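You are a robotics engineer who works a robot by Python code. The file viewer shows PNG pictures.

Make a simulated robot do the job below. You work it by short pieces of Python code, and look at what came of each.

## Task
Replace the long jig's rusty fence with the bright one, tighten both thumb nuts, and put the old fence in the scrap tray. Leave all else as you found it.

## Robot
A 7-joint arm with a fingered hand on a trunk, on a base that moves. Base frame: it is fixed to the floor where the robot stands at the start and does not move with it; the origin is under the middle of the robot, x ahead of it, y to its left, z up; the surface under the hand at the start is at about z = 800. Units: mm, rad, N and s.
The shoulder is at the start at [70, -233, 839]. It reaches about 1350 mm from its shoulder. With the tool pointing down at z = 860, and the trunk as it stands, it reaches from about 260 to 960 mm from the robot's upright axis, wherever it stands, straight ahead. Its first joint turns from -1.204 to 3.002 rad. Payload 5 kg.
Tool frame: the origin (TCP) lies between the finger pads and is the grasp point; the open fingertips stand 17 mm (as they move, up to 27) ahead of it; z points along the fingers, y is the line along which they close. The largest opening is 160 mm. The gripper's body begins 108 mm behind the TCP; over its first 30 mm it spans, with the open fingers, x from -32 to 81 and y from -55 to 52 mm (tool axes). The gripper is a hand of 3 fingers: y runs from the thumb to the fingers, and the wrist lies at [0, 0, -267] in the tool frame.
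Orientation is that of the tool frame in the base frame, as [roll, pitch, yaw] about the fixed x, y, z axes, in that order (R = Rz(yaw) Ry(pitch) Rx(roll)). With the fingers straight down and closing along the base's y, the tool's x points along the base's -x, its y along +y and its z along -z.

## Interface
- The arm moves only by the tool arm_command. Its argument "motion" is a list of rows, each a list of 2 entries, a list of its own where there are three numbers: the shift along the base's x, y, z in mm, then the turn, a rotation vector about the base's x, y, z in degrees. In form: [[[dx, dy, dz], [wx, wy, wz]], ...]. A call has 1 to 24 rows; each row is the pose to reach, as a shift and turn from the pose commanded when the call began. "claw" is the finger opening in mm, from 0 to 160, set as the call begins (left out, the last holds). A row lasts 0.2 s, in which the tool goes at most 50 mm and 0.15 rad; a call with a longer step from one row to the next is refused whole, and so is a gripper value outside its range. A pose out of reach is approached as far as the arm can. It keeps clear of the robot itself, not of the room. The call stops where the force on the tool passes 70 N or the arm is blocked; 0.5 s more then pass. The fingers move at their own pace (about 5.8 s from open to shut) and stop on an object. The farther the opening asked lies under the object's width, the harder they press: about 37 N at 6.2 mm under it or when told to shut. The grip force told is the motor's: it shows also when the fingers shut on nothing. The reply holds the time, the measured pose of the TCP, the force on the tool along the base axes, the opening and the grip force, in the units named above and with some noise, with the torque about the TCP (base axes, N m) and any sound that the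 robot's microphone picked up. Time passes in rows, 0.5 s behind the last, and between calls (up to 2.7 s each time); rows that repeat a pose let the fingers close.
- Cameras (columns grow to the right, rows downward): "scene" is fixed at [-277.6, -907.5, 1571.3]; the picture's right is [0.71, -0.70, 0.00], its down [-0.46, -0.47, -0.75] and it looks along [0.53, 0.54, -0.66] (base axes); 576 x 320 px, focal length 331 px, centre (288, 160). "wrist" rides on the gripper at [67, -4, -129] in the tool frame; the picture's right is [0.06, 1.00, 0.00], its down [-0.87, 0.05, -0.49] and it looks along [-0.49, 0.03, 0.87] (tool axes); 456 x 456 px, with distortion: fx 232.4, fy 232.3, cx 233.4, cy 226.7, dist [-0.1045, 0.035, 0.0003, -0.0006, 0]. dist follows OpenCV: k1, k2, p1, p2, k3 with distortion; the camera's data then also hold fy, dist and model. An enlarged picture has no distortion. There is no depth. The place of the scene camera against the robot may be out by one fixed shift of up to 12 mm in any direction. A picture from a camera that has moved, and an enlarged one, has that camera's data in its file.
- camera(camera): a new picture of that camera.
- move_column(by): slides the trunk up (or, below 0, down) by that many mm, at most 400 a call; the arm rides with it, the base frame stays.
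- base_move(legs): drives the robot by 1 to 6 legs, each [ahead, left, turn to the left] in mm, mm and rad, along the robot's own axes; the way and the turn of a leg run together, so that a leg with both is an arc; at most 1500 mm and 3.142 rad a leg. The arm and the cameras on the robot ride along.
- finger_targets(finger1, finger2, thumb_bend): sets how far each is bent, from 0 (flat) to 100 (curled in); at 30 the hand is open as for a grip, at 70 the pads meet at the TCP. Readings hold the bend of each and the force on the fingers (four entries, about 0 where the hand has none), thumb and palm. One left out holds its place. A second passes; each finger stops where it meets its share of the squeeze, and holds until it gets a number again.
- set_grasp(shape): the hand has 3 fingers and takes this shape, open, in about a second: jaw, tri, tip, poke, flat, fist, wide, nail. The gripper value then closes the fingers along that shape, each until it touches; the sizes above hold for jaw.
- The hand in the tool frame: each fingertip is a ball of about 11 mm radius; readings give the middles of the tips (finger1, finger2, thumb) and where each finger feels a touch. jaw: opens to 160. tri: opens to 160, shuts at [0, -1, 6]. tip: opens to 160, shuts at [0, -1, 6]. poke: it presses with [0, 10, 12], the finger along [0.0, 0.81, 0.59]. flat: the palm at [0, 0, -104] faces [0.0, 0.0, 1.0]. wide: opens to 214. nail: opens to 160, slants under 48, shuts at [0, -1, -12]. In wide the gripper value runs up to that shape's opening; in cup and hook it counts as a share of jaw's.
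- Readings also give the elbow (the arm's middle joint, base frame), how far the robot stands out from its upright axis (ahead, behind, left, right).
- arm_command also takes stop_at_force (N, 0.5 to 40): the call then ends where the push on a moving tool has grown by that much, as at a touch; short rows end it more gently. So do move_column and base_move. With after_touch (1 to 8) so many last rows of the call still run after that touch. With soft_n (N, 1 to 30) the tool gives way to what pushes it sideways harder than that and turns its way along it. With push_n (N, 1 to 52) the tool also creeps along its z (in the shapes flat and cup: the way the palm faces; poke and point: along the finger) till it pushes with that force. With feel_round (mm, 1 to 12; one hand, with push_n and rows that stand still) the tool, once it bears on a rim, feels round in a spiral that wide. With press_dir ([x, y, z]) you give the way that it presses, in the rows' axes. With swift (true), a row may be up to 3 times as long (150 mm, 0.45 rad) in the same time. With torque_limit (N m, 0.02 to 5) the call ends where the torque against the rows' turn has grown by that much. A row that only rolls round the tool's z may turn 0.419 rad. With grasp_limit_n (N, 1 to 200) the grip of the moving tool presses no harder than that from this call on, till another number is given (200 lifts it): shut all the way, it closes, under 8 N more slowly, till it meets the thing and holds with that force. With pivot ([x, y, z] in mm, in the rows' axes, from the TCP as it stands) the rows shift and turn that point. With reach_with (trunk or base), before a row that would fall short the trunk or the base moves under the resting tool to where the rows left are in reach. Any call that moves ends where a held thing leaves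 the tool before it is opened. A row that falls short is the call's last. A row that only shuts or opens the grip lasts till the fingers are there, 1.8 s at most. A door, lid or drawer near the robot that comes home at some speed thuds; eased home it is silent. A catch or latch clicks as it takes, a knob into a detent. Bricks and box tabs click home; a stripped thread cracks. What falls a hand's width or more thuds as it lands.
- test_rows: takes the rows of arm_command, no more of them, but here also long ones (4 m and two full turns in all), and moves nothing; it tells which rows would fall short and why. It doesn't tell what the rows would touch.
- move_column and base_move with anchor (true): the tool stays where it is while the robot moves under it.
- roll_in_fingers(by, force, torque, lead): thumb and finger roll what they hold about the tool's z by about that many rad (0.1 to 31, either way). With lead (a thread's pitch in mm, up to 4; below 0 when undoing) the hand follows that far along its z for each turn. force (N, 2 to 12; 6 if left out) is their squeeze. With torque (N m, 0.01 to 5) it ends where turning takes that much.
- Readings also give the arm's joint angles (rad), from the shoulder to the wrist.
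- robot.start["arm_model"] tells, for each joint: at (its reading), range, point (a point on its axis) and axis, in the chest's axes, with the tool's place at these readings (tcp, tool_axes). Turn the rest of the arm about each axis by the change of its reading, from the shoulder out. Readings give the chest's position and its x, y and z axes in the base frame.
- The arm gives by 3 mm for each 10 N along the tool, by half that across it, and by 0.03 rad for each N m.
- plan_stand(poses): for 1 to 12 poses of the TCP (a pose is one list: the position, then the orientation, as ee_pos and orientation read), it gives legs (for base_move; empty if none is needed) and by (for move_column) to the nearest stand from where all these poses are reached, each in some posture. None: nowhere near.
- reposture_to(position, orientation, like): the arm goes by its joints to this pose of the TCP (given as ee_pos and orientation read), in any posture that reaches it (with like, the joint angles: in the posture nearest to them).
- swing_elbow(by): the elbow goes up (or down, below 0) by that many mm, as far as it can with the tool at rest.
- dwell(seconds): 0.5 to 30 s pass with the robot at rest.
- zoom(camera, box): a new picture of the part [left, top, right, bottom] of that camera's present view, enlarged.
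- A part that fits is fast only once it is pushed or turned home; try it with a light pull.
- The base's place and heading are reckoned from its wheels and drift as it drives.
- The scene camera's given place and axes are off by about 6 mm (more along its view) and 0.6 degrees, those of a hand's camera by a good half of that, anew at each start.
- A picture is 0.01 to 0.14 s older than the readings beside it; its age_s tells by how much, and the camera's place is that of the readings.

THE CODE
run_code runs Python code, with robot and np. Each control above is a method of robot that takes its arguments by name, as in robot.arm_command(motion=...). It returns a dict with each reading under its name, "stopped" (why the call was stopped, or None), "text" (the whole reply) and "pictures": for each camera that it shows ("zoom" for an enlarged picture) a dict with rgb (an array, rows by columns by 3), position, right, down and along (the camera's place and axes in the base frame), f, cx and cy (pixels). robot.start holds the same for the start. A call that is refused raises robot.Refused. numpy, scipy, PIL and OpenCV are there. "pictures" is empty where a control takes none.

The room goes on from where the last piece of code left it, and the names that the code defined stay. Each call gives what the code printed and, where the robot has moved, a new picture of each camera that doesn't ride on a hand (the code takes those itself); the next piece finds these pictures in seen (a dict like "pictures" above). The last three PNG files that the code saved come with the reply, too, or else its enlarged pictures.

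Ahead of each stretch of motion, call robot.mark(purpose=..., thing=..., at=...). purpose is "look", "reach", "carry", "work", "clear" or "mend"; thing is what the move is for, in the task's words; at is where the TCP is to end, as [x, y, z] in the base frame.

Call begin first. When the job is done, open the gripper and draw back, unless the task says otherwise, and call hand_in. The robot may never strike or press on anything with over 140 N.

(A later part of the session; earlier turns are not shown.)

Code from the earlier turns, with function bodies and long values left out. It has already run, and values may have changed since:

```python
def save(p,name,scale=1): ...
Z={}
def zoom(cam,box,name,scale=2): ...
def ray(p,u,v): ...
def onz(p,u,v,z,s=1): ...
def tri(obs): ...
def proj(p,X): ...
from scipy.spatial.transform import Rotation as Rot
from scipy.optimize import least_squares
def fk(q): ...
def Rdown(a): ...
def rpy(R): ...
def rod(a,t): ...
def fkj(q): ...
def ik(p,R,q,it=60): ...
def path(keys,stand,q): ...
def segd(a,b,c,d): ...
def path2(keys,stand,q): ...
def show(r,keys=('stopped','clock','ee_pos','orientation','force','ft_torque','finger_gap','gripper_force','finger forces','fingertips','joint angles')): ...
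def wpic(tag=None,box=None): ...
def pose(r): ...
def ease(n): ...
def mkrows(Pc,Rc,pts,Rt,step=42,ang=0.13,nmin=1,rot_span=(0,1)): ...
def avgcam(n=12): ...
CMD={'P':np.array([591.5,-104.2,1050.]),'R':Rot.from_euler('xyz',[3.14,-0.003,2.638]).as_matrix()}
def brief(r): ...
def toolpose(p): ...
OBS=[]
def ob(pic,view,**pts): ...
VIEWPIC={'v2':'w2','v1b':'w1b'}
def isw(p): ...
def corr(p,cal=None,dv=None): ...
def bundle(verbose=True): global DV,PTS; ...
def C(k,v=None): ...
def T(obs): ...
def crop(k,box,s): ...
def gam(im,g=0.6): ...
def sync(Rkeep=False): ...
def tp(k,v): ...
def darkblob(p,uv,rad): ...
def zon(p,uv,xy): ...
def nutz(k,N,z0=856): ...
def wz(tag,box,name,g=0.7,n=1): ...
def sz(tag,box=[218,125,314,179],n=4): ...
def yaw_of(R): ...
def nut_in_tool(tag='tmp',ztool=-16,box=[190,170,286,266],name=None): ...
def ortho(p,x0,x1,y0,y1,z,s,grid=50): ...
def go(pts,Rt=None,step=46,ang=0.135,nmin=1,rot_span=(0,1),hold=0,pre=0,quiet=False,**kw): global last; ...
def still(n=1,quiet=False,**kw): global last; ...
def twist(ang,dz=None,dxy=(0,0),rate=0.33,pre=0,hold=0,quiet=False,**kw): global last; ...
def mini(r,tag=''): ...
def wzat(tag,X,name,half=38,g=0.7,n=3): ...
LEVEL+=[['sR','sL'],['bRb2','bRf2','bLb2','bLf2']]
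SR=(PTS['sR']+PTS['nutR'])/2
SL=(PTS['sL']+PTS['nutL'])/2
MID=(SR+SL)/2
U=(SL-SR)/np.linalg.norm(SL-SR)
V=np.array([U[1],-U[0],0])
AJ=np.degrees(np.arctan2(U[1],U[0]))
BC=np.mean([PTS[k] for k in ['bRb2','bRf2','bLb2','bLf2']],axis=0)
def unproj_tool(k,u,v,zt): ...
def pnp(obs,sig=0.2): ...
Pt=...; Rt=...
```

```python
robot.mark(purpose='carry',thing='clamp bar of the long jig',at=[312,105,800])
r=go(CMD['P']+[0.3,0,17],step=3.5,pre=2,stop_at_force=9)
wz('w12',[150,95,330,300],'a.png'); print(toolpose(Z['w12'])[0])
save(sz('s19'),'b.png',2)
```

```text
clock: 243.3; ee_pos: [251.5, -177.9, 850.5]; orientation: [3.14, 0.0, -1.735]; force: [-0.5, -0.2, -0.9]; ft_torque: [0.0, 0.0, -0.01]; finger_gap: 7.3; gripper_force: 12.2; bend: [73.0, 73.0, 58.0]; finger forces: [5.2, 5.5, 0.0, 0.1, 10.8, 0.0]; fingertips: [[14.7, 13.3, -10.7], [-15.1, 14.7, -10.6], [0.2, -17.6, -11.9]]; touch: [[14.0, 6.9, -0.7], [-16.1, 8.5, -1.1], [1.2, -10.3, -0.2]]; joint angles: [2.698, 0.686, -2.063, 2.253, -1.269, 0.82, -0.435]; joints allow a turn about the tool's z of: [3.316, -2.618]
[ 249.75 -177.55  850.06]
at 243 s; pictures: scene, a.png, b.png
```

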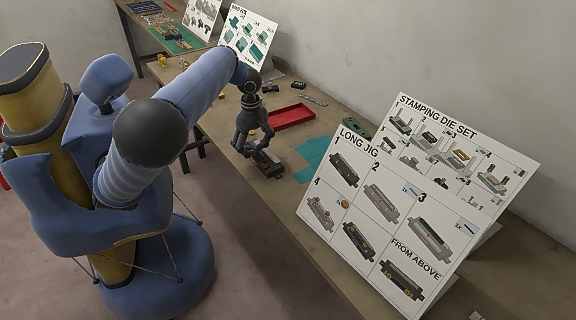

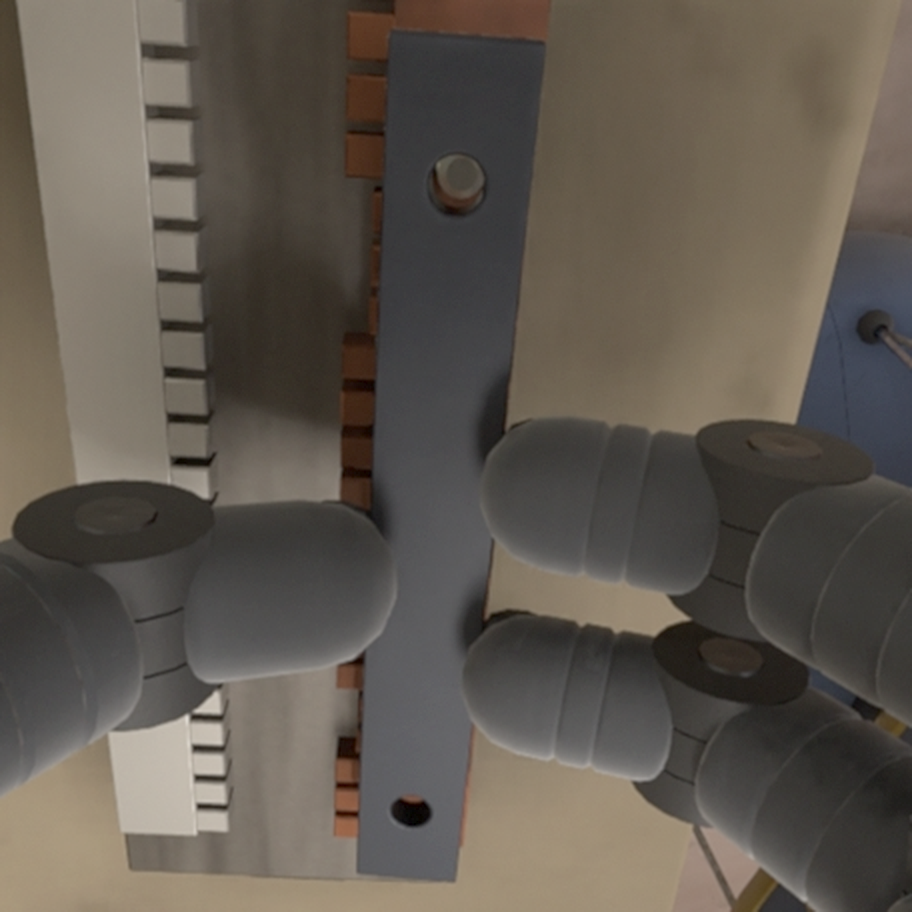

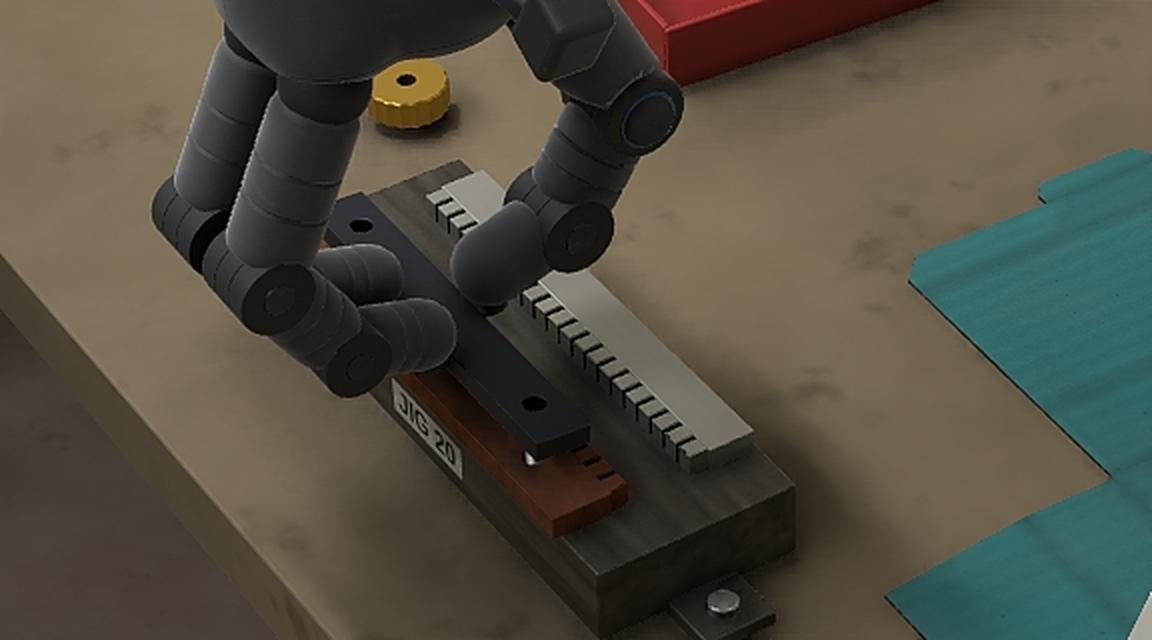

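```python
Pt,Rt,dv=pnp([('w12',PTS['sR'],460,173),('w12',PTS['cLb'],120,832),('w12',PTS['cLf'],197,835),('w12',PTS['jLb'],129,870)])
for a,b in [((457,184),(534,403)),((411,811),(360,225))]:
    X,e=tri([(corr(Z['w12'],dv=dv),*a,2),(C('s19'),*b,2)]); print(X,Rt.T@(X-Pt),np.round(e,2))
CMD['P']=Pt.copy(); P=Pt.copy()
r=go([[P[0],P[1],880],[310,105,872],[310,105,811]],Rdown(AJ),step=34)
wz('w13',[150,95,330,300],'a.png'); sync()
if r['gripper_force']>8 and r['finger_gap']>5:
    r=go([CMD['P'][0],CMD['P'][1],797],Rdown(AJ),step=2.5,stop_at_force=2.5)
wz('w14',[150,95,330,300],'c.png'); print(toolpose(Z['w14'])[0])
save(sz('s20',[180,92,276,146]),'b.png',2)
```

```text
pnp [ 250.91 -176.99  850.88] [-0.02  0.01 -0.35] dv [ 1.16  0.56  0.82  0.21 -0.27 -1.3 ] res 0.9
[ 243.91 -227.13  853.18] [50.62 -1.39 -2.28] [0.11 0.11]
[ 260.5  -127.73  851.96] [-50.17  -1.31  -1.1 ] [0.29 0.29]
clock: 246.6; ee_pos: [310.8, 105.7, 812.5]; orientation: [3.139, 0.0, -1.735]; force: [-0.4, -0.1, -1.7]; ft_torque: [0.0, -0.02, 0.01]; finger_gap: 7.3; gripper_force: 12.3; bend: [73.0, 73.0, 58.0]; finger forces: [5.4, 5.9, 0.0, 0.1, 11.3, 0.1]; fingertips: [[14.7, 13.3, -10.7], [-15.1, 14.7, -10.6], [0.2, -17.6, -11.9]]; touch: [[14.0, 6.9, -1.0], [-16.2, 7.2, -1.1], [0.8, -10.8, 0.3]]; joint angles: [2.527, 0.257, -1.735, 2.224, -0.997, 0.77, 0.211]; joints allow a turn about the tool's z of: [2.793, -3.316]
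clock: 248.3; ee_pos: [309.9, 107.0, 805.8]; orientation: [3.141, 0.001, -1.736]; force: [0.6, 0.0, -1.8]; ft_torque: [0.02, 0.0, -0.02]; finger_gap: 7.6; gripper_force: 11.9; bend: [72.0, 72.0, 58.0]; finger forces: [6.0, 6.5, 0.1, 0.0, 12.5, 0.0]; fingertips: [[15.7, 15.1, -10.5], [-15.1, 14.7, -10.6], [0.2, -17.6, -11.9]]; touch: [[15.2, 7.1, -0.7], [-15.5, 8.2, -0.7], [0.8, -10.1, -1.3]]; joint angles: [2.517, 0.255, -1.733, 2.234, -0.995, 0.754, 0.22]; joints allow a turn about the tool's z of: [2.793, -3.316]; stopped in row 6: the force on the tool changed by as much as was asked; the commanded pose now lies on the row's line, as far along as the tool got
[309.46 104.51 804.65]
at 248 s; pictures: scene, a.png, c.png, b.png
```

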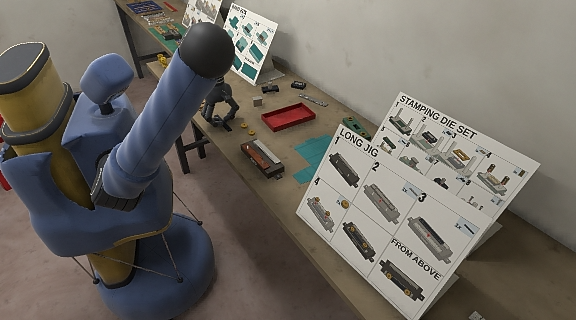

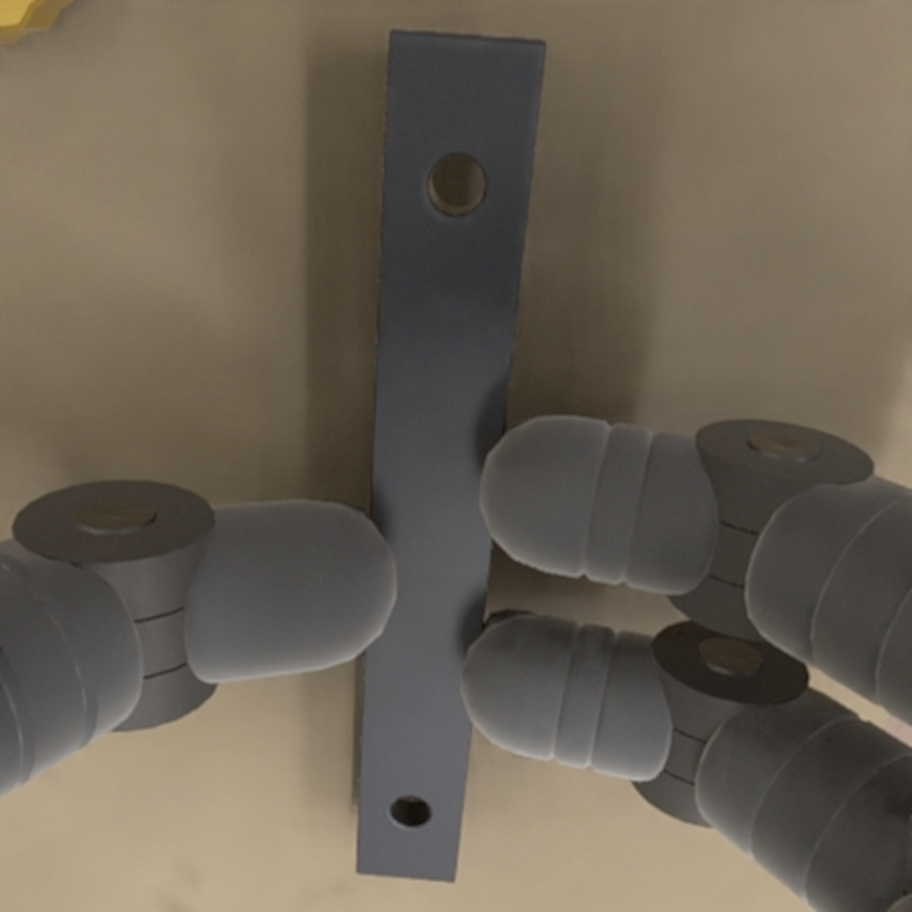

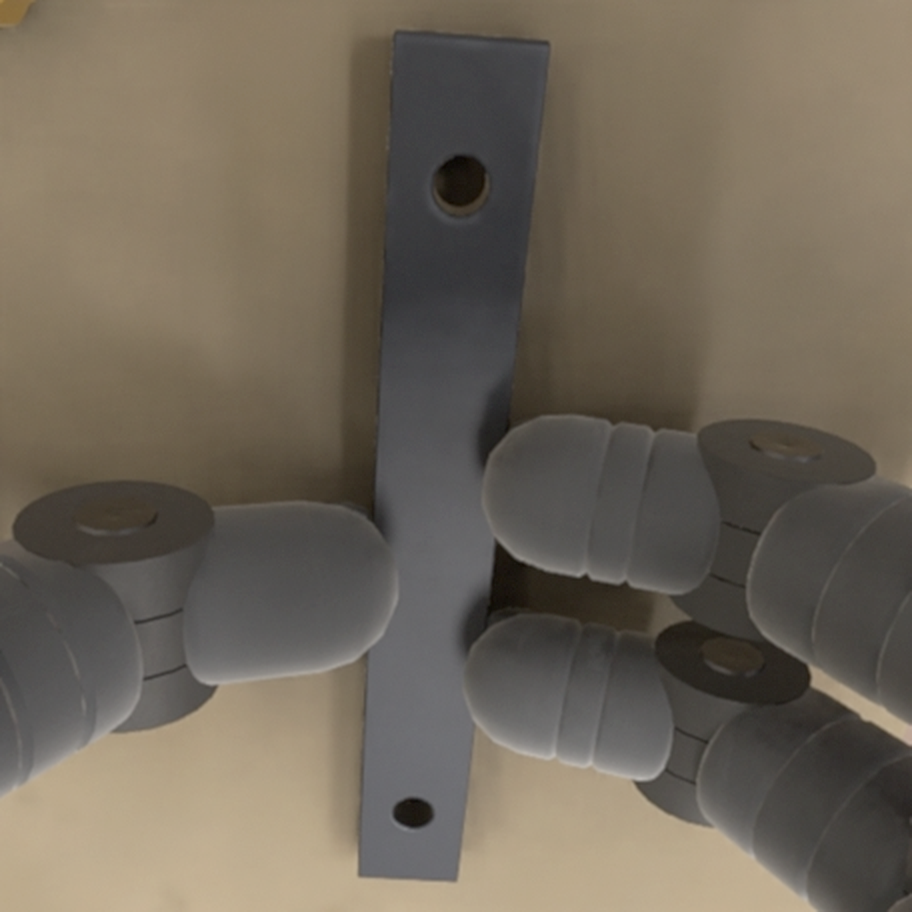

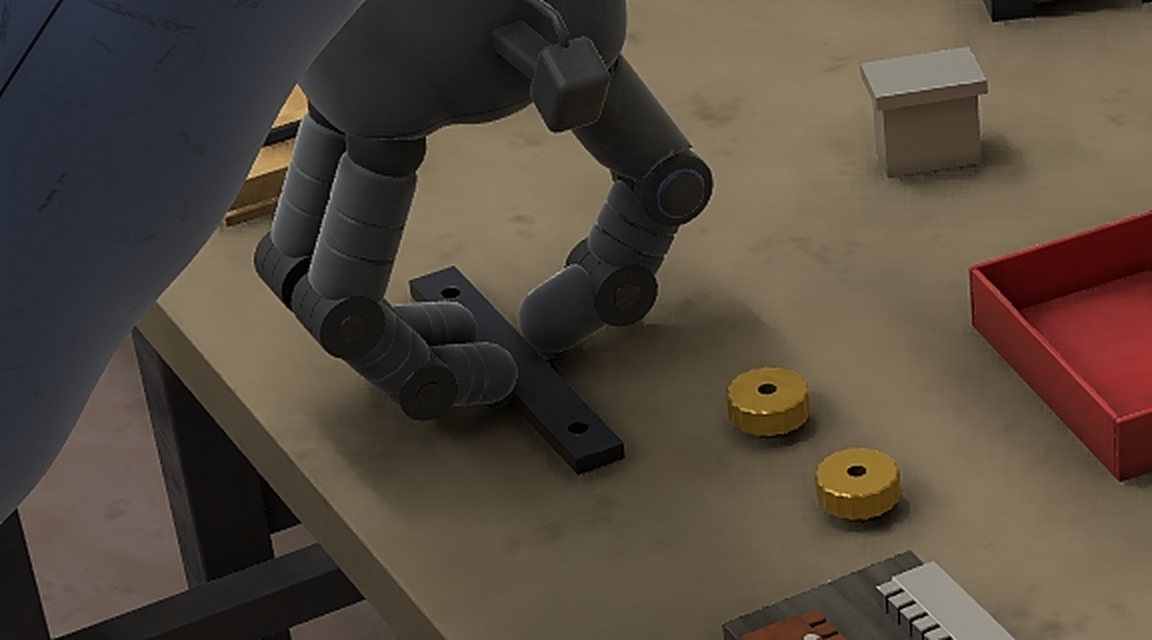

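```python
robot.mark(purpose='clear',thing='clamp bar of the long jig',at=[310,105,850])
r=still(1,claw=24,quiet=True); mini(r)
wz('w15',[150,95,330,300],'a.png'); sz('s21',[180,92,276,146])
robot.mark(purpose='reach',thing='rusty fence',at=[253,-178,828])
sync(); P=CMD['P'].copy(); G=MID+1.5*V
r=go([[P[0],P[1],872],[G[0]+3,G[1]+12,872],[G[0],G[1],840]],Rdown(AJ),step=38)
wz('w16',[150,85,330,300],'c.png'); print(toolpose(Z['w16'])[0])
save(sz('s22'),'b.png',2)
```

```text
249.5 [309.9, 106.8, 805.7] [3.141, -0.001, -1.736] F [0.6, -0.1, -0.1] T [0.0, 0.0, -0.04] gap 23.7 g 0.0 j -0.995 0.22 None []
clock: 252.5; ee_pos: [252.2, -176.5, 840.7]; orientation: [3.139, 0.005, -1.728]; force: [-0.1, 0.3, -0.2]; ft_torque: [-0.01, 0.01, 0.0]; finger_gap: 23.7; gripper_force: 0.1; bend: [70.0, 70.0, 55.0]; finger forces: [0.0, 0.1, 0.1, 0.0, 0.0, 0.0]; fingertips: [[15.1, 21.9, -12.4], [-15.1, 22.6, -11.8], [-0.1, -24.2, -12.9]]; joint angles: [2.676, 0.691, -2.056, 2.262, -1.26, 0.801, -0.429]; joints allow a turn about the tool's z of: [3.316, -2.618]
[ 252.57 -177.21  840.88]
at 253 s; pictures: scene, a.png, c.png, b.png
```

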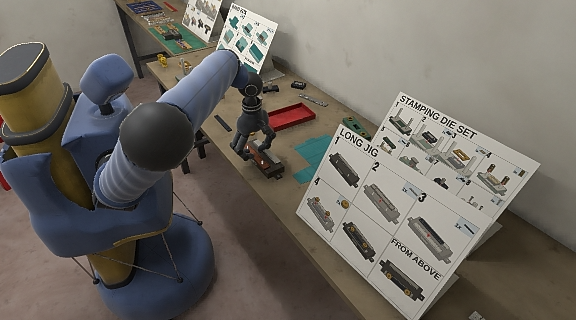

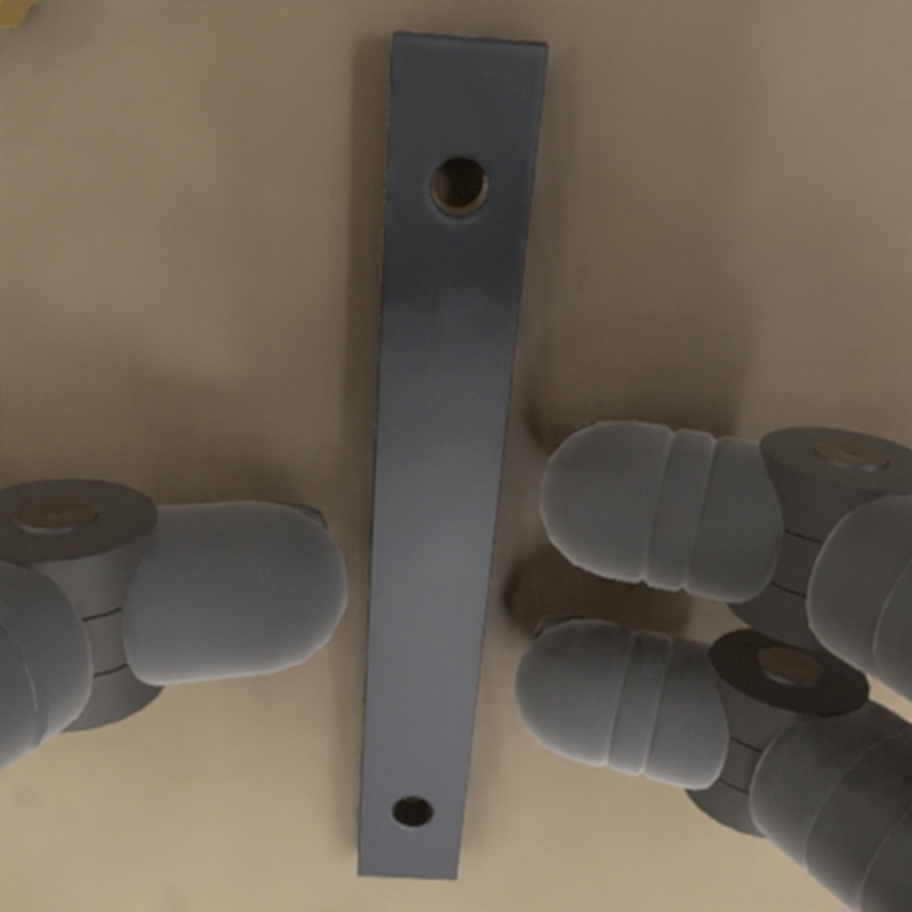

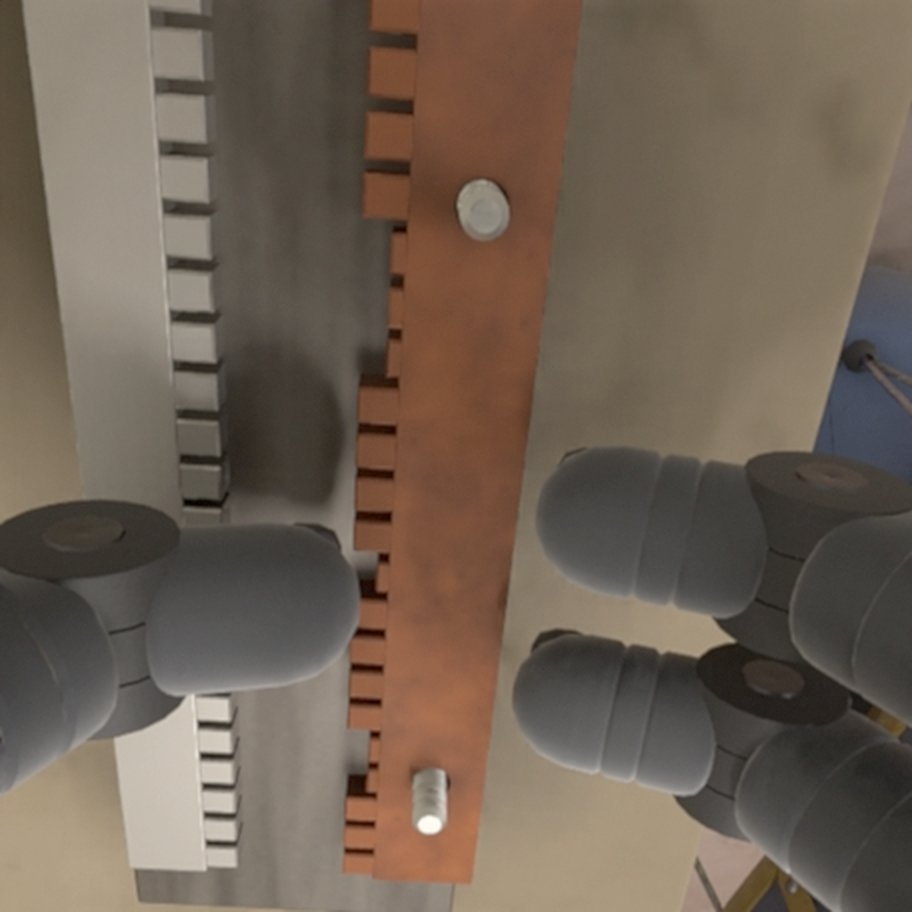

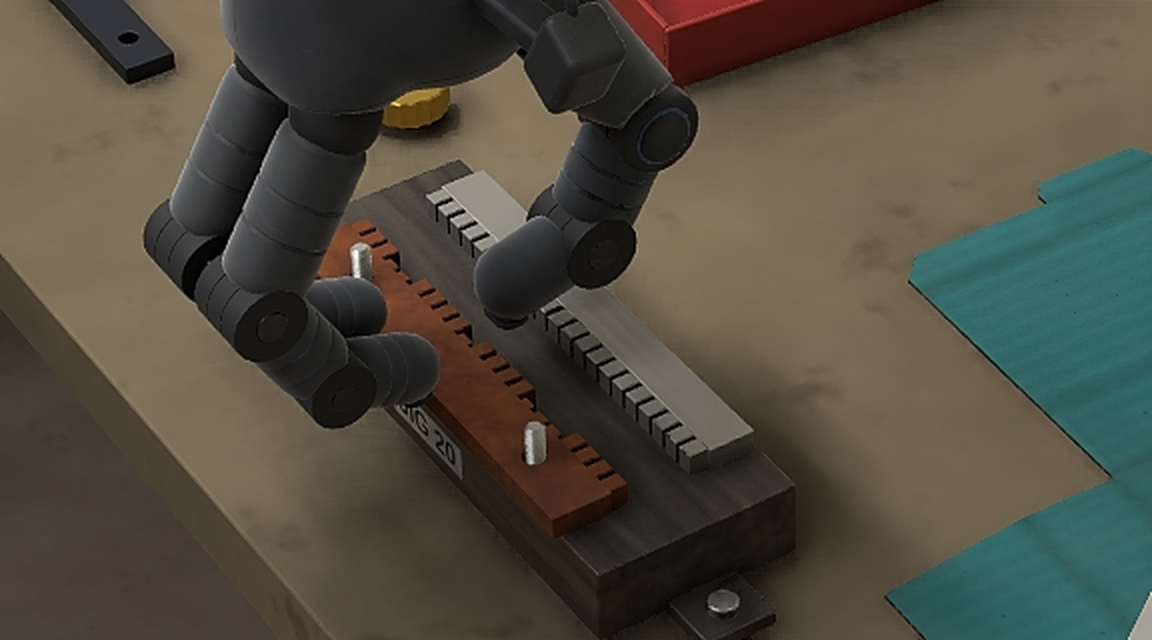

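```python
Pt,Rt,dv=pnp([('w16',PTS['sR'],484,213),('w16',PTS['sL'],429,824),('w16',PTS['cLb'],128,867),('w16',PTS['cLf'],205,870),('w16',PTS['jLb'],137,902)])
print((Pt-MID)@V,(Pt-MID)@U)
CMD['P']=Pt.copy(); CMD['R']=Rt.copy(); G=MID+1.7*V
r=go([G[0],G[1],825.0],Rdown(AJ),step=2.5,stop_at_force=3)
wz('w17',[150,85,330,300],'a.png'); print(toolpose(Z['w17'])[0])
save(sz('s23'),'b.png',2)
```

```text
pnp [ 253.04 -176.23  840.15] [ 0.28 -0.01  0.19] dv [ 0.48  0.98 -0.72 -0.63  1.16  0.64] res 0.8
1.378893555744279 1.7701049056131453
clock: 254.3; ee_pos: [252.6, -179.0, 829.8]; orientation: [3.141, 0.003, -1.728]; force: [-0.3, -1.0, 0.4]; ft_torque: [0.01, -0.02, 0.01]; finger_gap: 23.6; gripper_force: 0.1; bend: [70.0, 70.0, 55.0]; finger forces: [0.1, 0.1, 0.1, 0.1, 0.8, 0.0]; fingertips: [[15.1, 21.9, -12.4], [-15.1, 22.6, -11.8], [-0.1, -24.2, -12.9]]; touch: [-, -, [0.1, -34.8, -4.6]]; joint angles: [2.66, 0.696, -2.054, 2.272, -1.257, 0.782, -0.421]; joints allow a turn about the tool's z of: [3.316, -2.618]; stopped in row 7: the force on the tool changed by as much as was asked; the commanded pose now lies on the row's line, as far along as the tool got
[ 254.54 -178.91  831.24]
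at 254 s; pictures: scene, a.png, b.png
```

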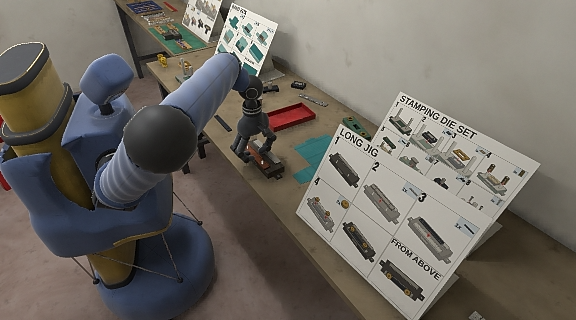

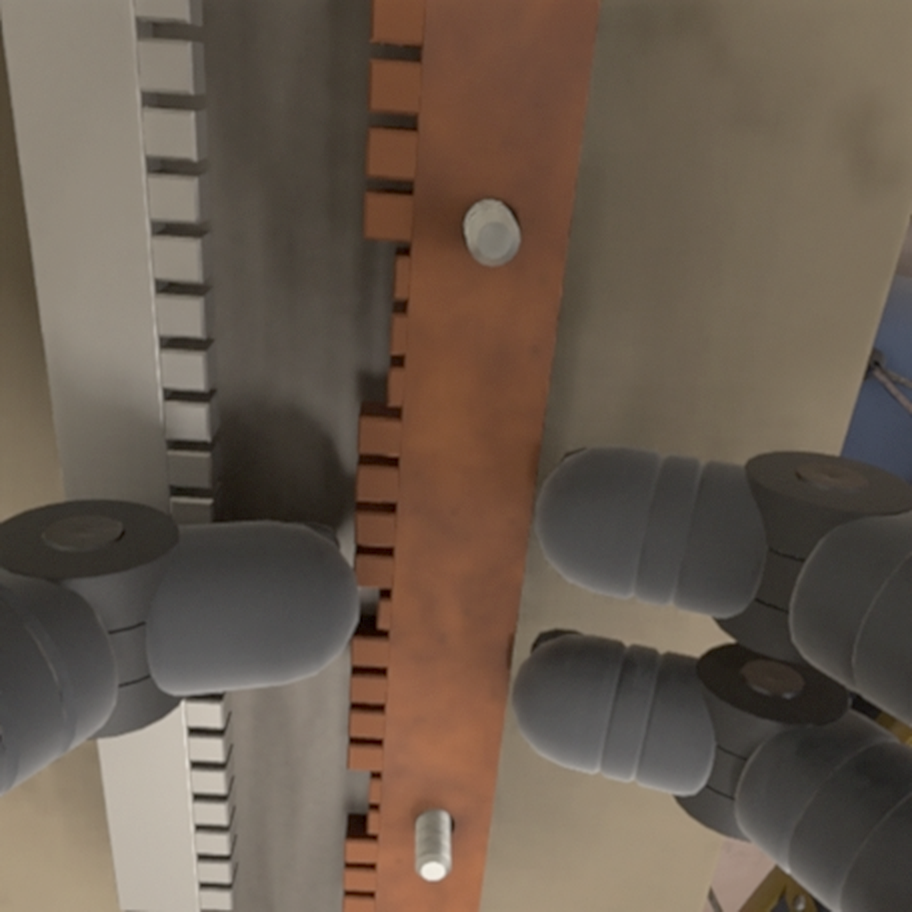

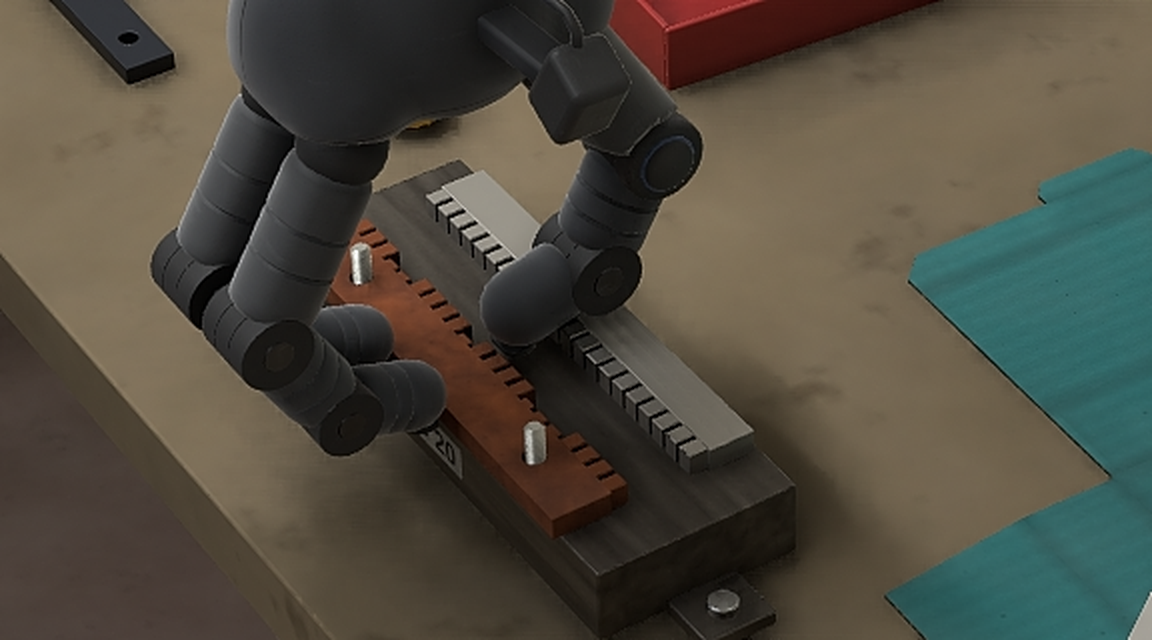

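```python
Pt,Rt,dv=pnp([('w17',PTS['sR'],494,241),('w17',PTS['sL'],433,870)])
CMD['P']=Pt.copy()
r=go(Pt+[-0.3,0.6,-1.3],step=0.6,claw=0,grasp_limit_n=22,hold=5)
wz('w18',[150,85,330,300],'a.png'); print(toolpose(Z['w18'])[0])
save(sz('s24'),'b.png',2)
```

```text
pnp [ 253.66 -178.29  831.4 ] [ 0.19 -0.18  0.16] dv [-0.88  0.62  0.15 -0.01 -0.05  1.09] res 0.3
clock: 256.7; ee_pos: [252.3, -178.7, 829.4]; orientation: [-3.14, 0.003, -1.728]; force: [1.7, -0.4, 3.5]; mean force: [1.78, -0.87, 3.8]; ft_torque: [-0.07, -0.06, -0.04]; finger_gap: 17.4; gripper_force: 22.4; bend: [71.0, 71.0, 56.0]; finger forces: [9.2, 9.0, 0.0, 0.1, 19.8, 0.1]; fingertips: [[14.7, 19.7, -11.8], [-15.0, 19.1, -11.8], [-0.4, -21.1, -12.8]]; touch: [[15.4, 11.7, -3.6], [-14.6, 11.4, -1.8], [-0.2, -14.3, -2.1]]; joint angles: [2.66, 0.698, -2.054, 2.276, -1.255, 0.78, -0.419]; joints allow a turn about the tool's z of: [3.316, -2.618]
[ 254.21 -178.54  830.84]
at 257 s; pictures: scene, a.png, b.png
```

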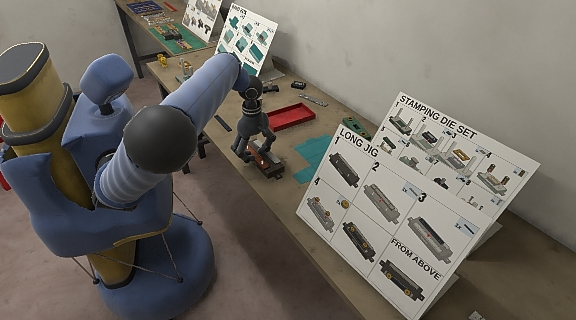

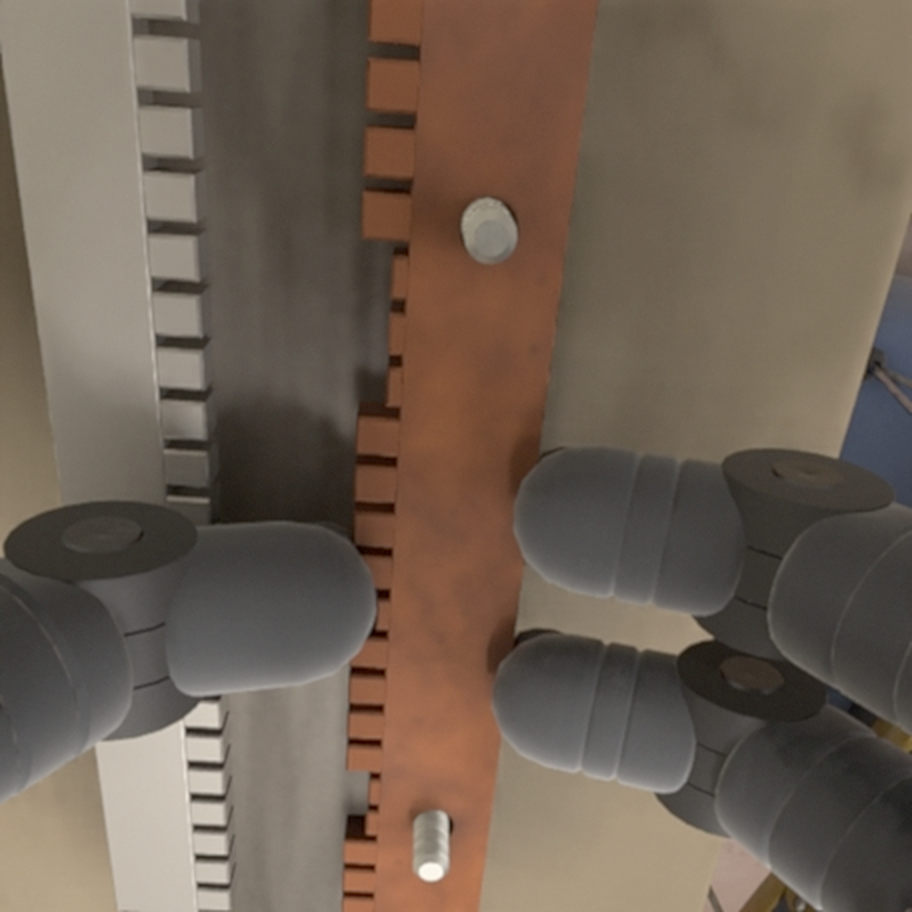

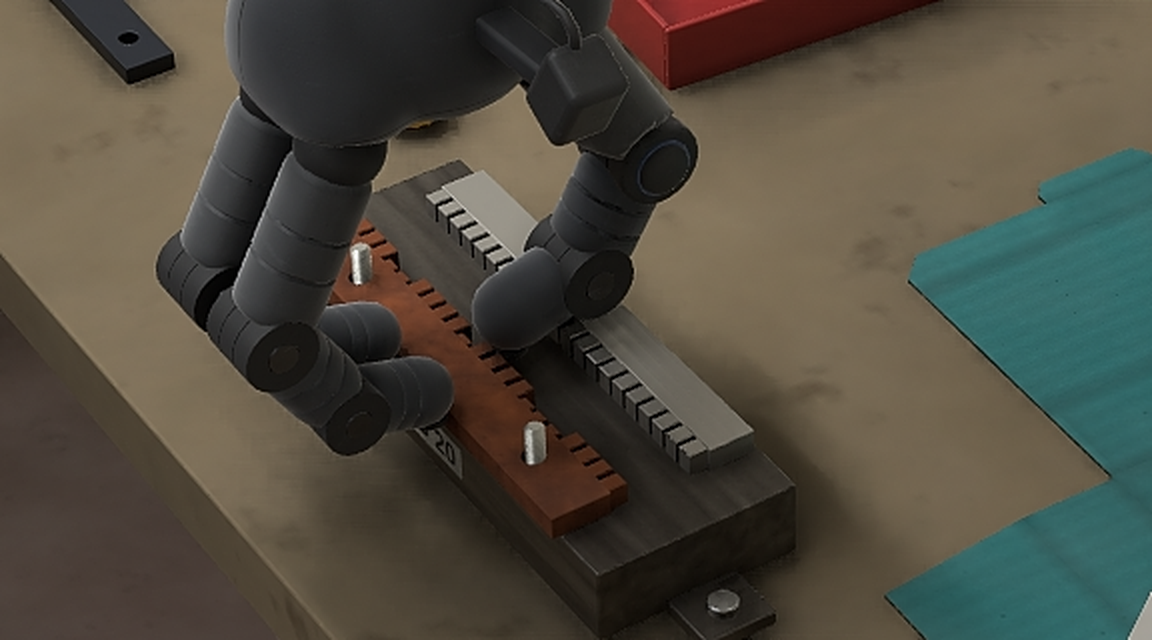

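```python
robot.mark(purpose='carry',thing='rusty fence',at=[532,-57,808])
r=go(CMD['P']+[0.5,0,27],step=4,stop_at_force=12)
wz('w19',[150,85,330,300],'a.png'); print(toolpose(Z['w19'])[0])
save(sz('s25'),'b.png',2)
```

```text
clock: 258.8; ee_pos: [253.2, -175.7, 854.1]; orientation: [3.139, 0.007, -1.727]; force: [-0.7, 0.3, -1.8]; ft_torque: [-0.03, -0.01, 0.03]; finger_gap: 16.0; gripper_force: 22.6; bend: [71.0, 71.0, 56.0]; finger forces: [8.8, 8.9, 0.0, 0.0, 17.6, 0.0]; fingertips: [[14.7, 19.7, -11.8], [-15.0, 19.1, -11.8], [-0.1, -22.4, -11.8]]; touch: [[14.7, 12.5, -1.2], [-14.7, 11.9, -2.2], [0.5, -14.0, -1.8]]; joint angles: [2.684, 0.689, -2.042, 2.243, -1.288, 0.824, -0.452]; joints allow a turn about the tool's z of: [3.316, -2.618]
[ 254.29 -176.85  854.66]
at 259 s; pictures: scene, a.png, b.png
```

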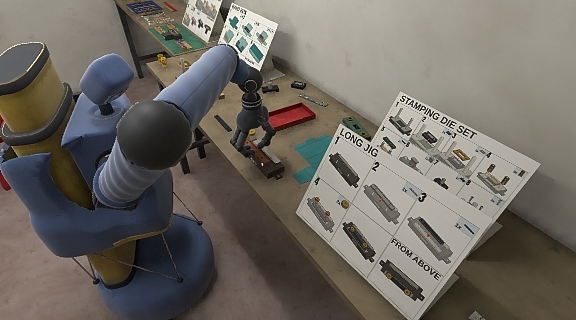

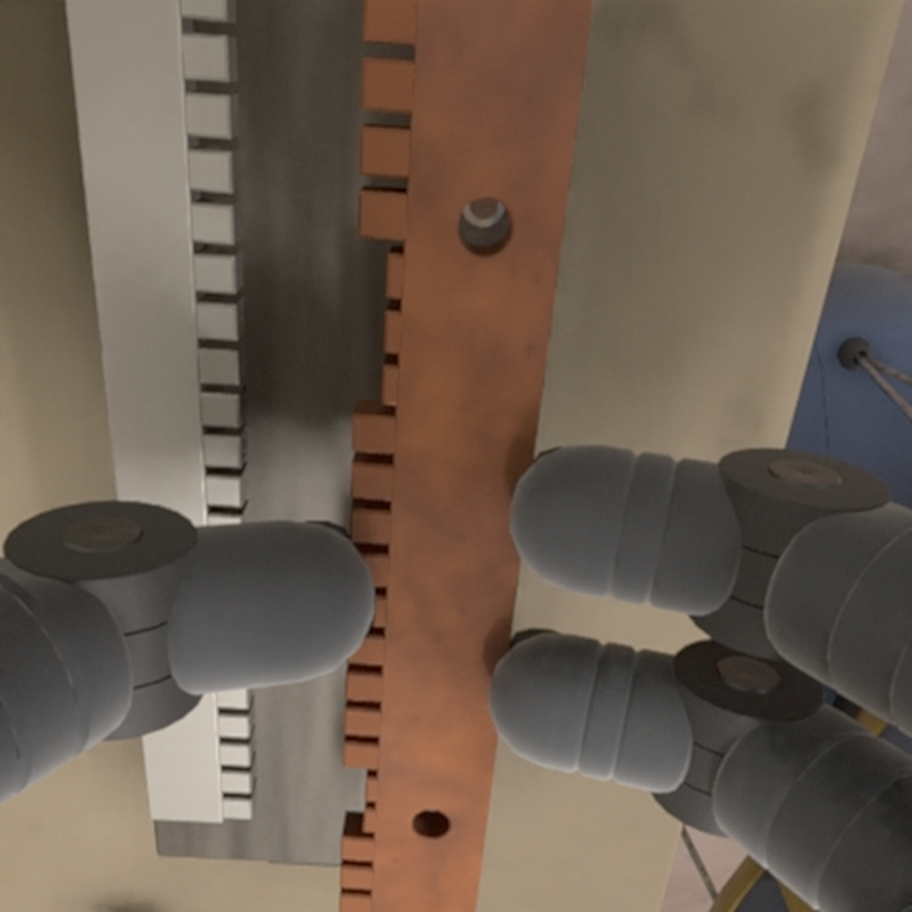

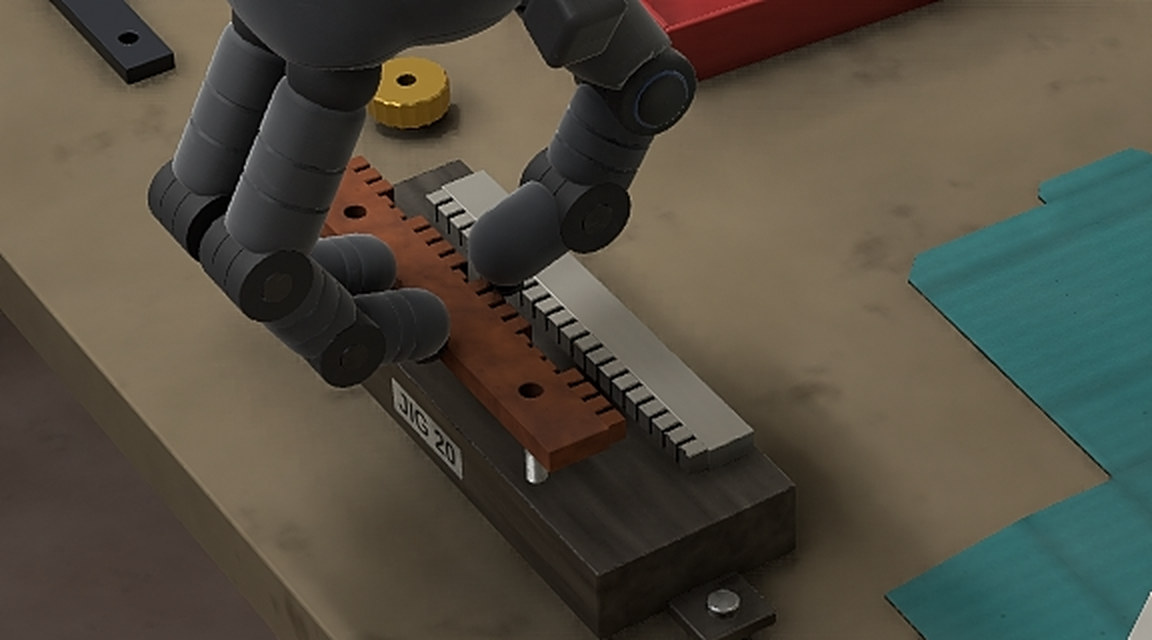

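```python
sync(); P=CMD['P'].copy()
t2=onz(C('w1'),449,341,824,2); t1=PTS['tr1']; t3=PTS['tr3']; AT=np.degrees(np.arctan2(*(t2-t1)[[1,0]])); TC=(t1+t3)/2; print(t2,AT,TC)
G=TC+Rdown(AT)@np.array([0,5,0])
r=go([[P[0],P[1],888],[G[0],G[1],880],[G[0],G[1],832]],Rdown(AT),step=30,ang=0.12,rot_span=(0.05,0.95))
save(wpic('w20'),'a.png',2); print(toolpose(Z['w20'])[0])
save(sz('s26',[240,86,336,140]),'b.png',2)
```

```text
[ 614.64 -132.32  824.  ] -13.490472587830588 [531.64 -56.68 823.81]
clock: 263.3; ee_pos: [531.1, -51.9, 833.0]; orientation: [3.141, -0.005, 2.906]; force: [0.2, 0.7, -1.9]; ft_torque: [0.02, 0.0, 0.0]; finger_gap: 15.4; gripper_force: 22.1; bend: [71.0, 71.0, 56.0]; finger forces: [8.6, 8.3, 0.0, 0.1, 16.8, 0.0]; fingertips: [[15.0, 19.1, -11.6], [-15.0, 19.1, -11.8], [-0.1, -22.4, -11.8]]; touch: [[15.5, 11.4, -2.1], [-15.2, 12.1, -2.7], [0.5, -14.2, -1.1]]; joint angles: [2.405, 0.201, -1.993, 1.702, -1.241, 0.778, 1.183]; joints allow a turn about the tool's z of: [1.745, -4.538]
[531.37 -53.67 833.9 ]
at 263 s; pictures: scene, a.png, b.png
```

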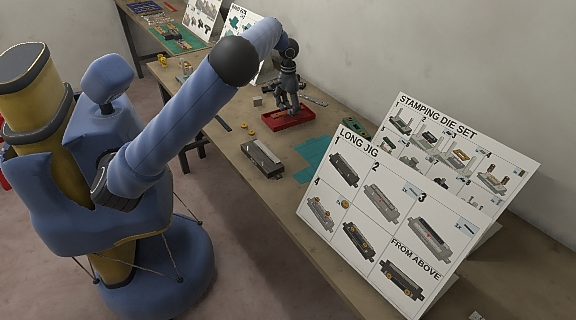

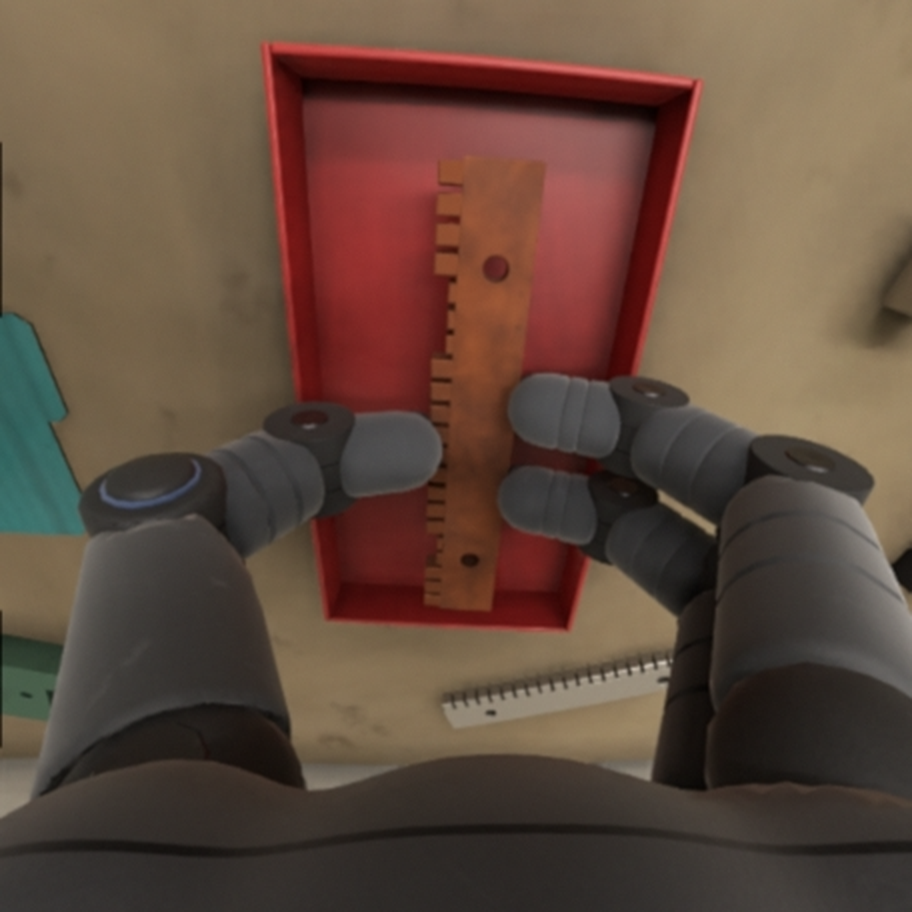

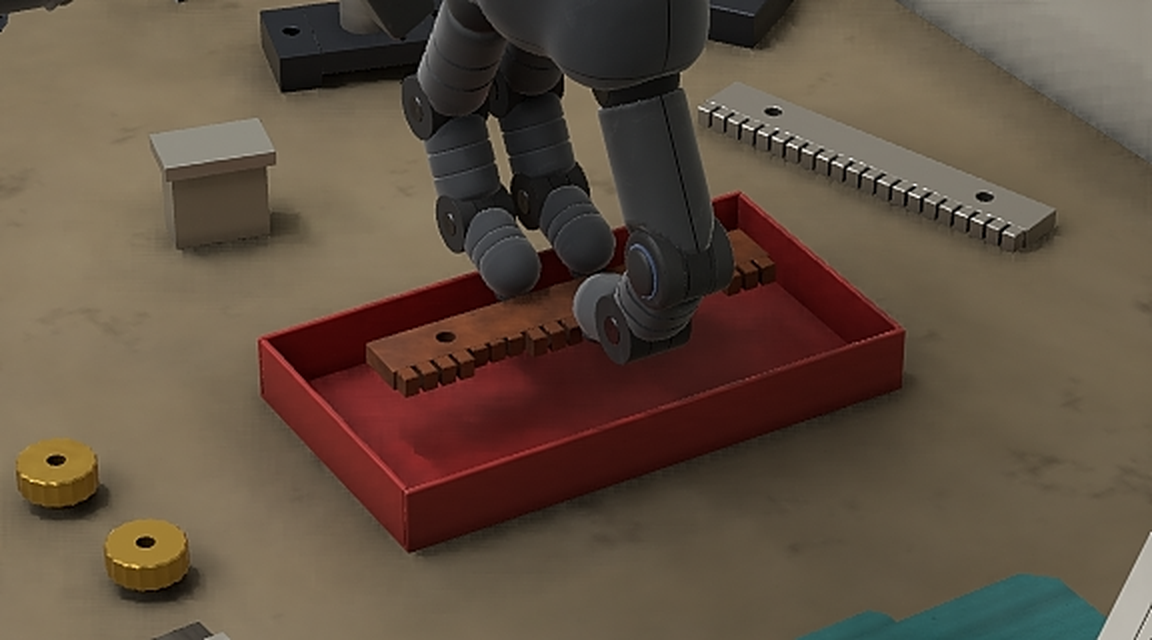

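```python
sync(); P=CMD['P'].copy()
r=go([P[0],P[1],815.5],Rdown(AT),step=3.5,stop_at_force=2.5)
robot.mark(purpose='clear',thing='rusty fence',at=[531,-53,870])
r=still(1,claw=22)
save(wpic('w21'),'a.png',2); print(toolpose(Z['w21'])[0])
save(sz('s27',[240,86,336,140]),'b.png',2)
H1,H2=PTS['h1'],PTS['h2']; uf=(H2-H1); uf[2]=0; uf/=np.linalg.norm(uf); AF=np.degrees(np.arctan2(uf[1],uf[0]))-180; vf=np.array([-uf[1],uf[0],0]); FC=(H1+H2)/2+3*vf; print(AF,vf,FC)
for uv in [(0,265),(700,410)]: print('wall',onz(C('w0'),*uv,800,2))
sync(); P=CMD['P'].copy()
rows=mkrows(P,CMD['R'],[[P[0],P[1],875],[FC[0],FC[1],870],[FC[0],FC[1],800]],Rdown(AF),rot_span=(0.15,0.85)); print(len(rows),robot.test_rows(motion=rows)['text'])
```

```text
clock: 265.3; ee_pos: [532.9, -52.8, 817.1]; orientation: [3.141, -0.005, 2.906]; force: [0.6, 0.4, -2.4]; ft_torque: [0.02, -0.04, 0.01]; finger_gap: 15.3; gripper_force: 22.1; bend: [71.0, 71.0, 56.0]; finger forces: [9.3, 9.2, 0.0, 0.0, 17.4, 0.1]; fingertips: [[15.0, 19.9, -10.2], [-15.7, 19.7, -11.1], [0.3, -20.2, -13.7]]; touch: [[15.1, 12.4, -0.8], [-14.4, 12.4, -1.7], [-0.7, -13.6, -1.4]]; joint angles: [2.393, 0.201, -2.002, 1.716, -1.218, 0.759, 1.203]; joints allow a turn about the tool's z of: [1.745, -4.538]; stopped in row 7: the force on the tool changed by as much as was asked; the commanded pose now lies on the row's line, as far along as the tool got
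clock: 266.2; ee_pos: [532.5, -53.2, 817.0]; orientation: [3.141, -0.005, 2.906]; force: [1.0, -0.3, 0.6]; mean force: [0.02, 0.01, -0.69]; ft_torque: [0.06, 0.01, 0.01]; finger_gap: 21.8; gripper_force: 0.1; bend: [70.0, 70.0, 55.0]; finger forces: [0.0, 0.0, 0.0, 0.1, 0.1, 0.1]; fingertips: [[15.1, 21.9, -10.6], [-14.9, 21.7, -11.3], [0.1, -23.8, -13.3]]; joint angles: [2.393, 0.202, -2.004, 1.717, -1.218, 0.759, 1.203]; joints allow a turn about the tool's z of: [1.745, -4.538]
[531.71 -53.32 817.09]
-83.41866998511944 [-0.99 -0.11  0.  ] [716.76 -25.79 807.52]
wall [ 767.06 -336.4   800.  ]
wall [860.67 264.69 800.  ]
18 every row is in reach
fingertips at the last pose, as now bent (base frame): [[737.0, -8.0, 810.0], [740.0, -37.0, 811.0], [693.0, -28.0, 812.0]]
at 266 s; pictures: scene, a.png, b.png
```

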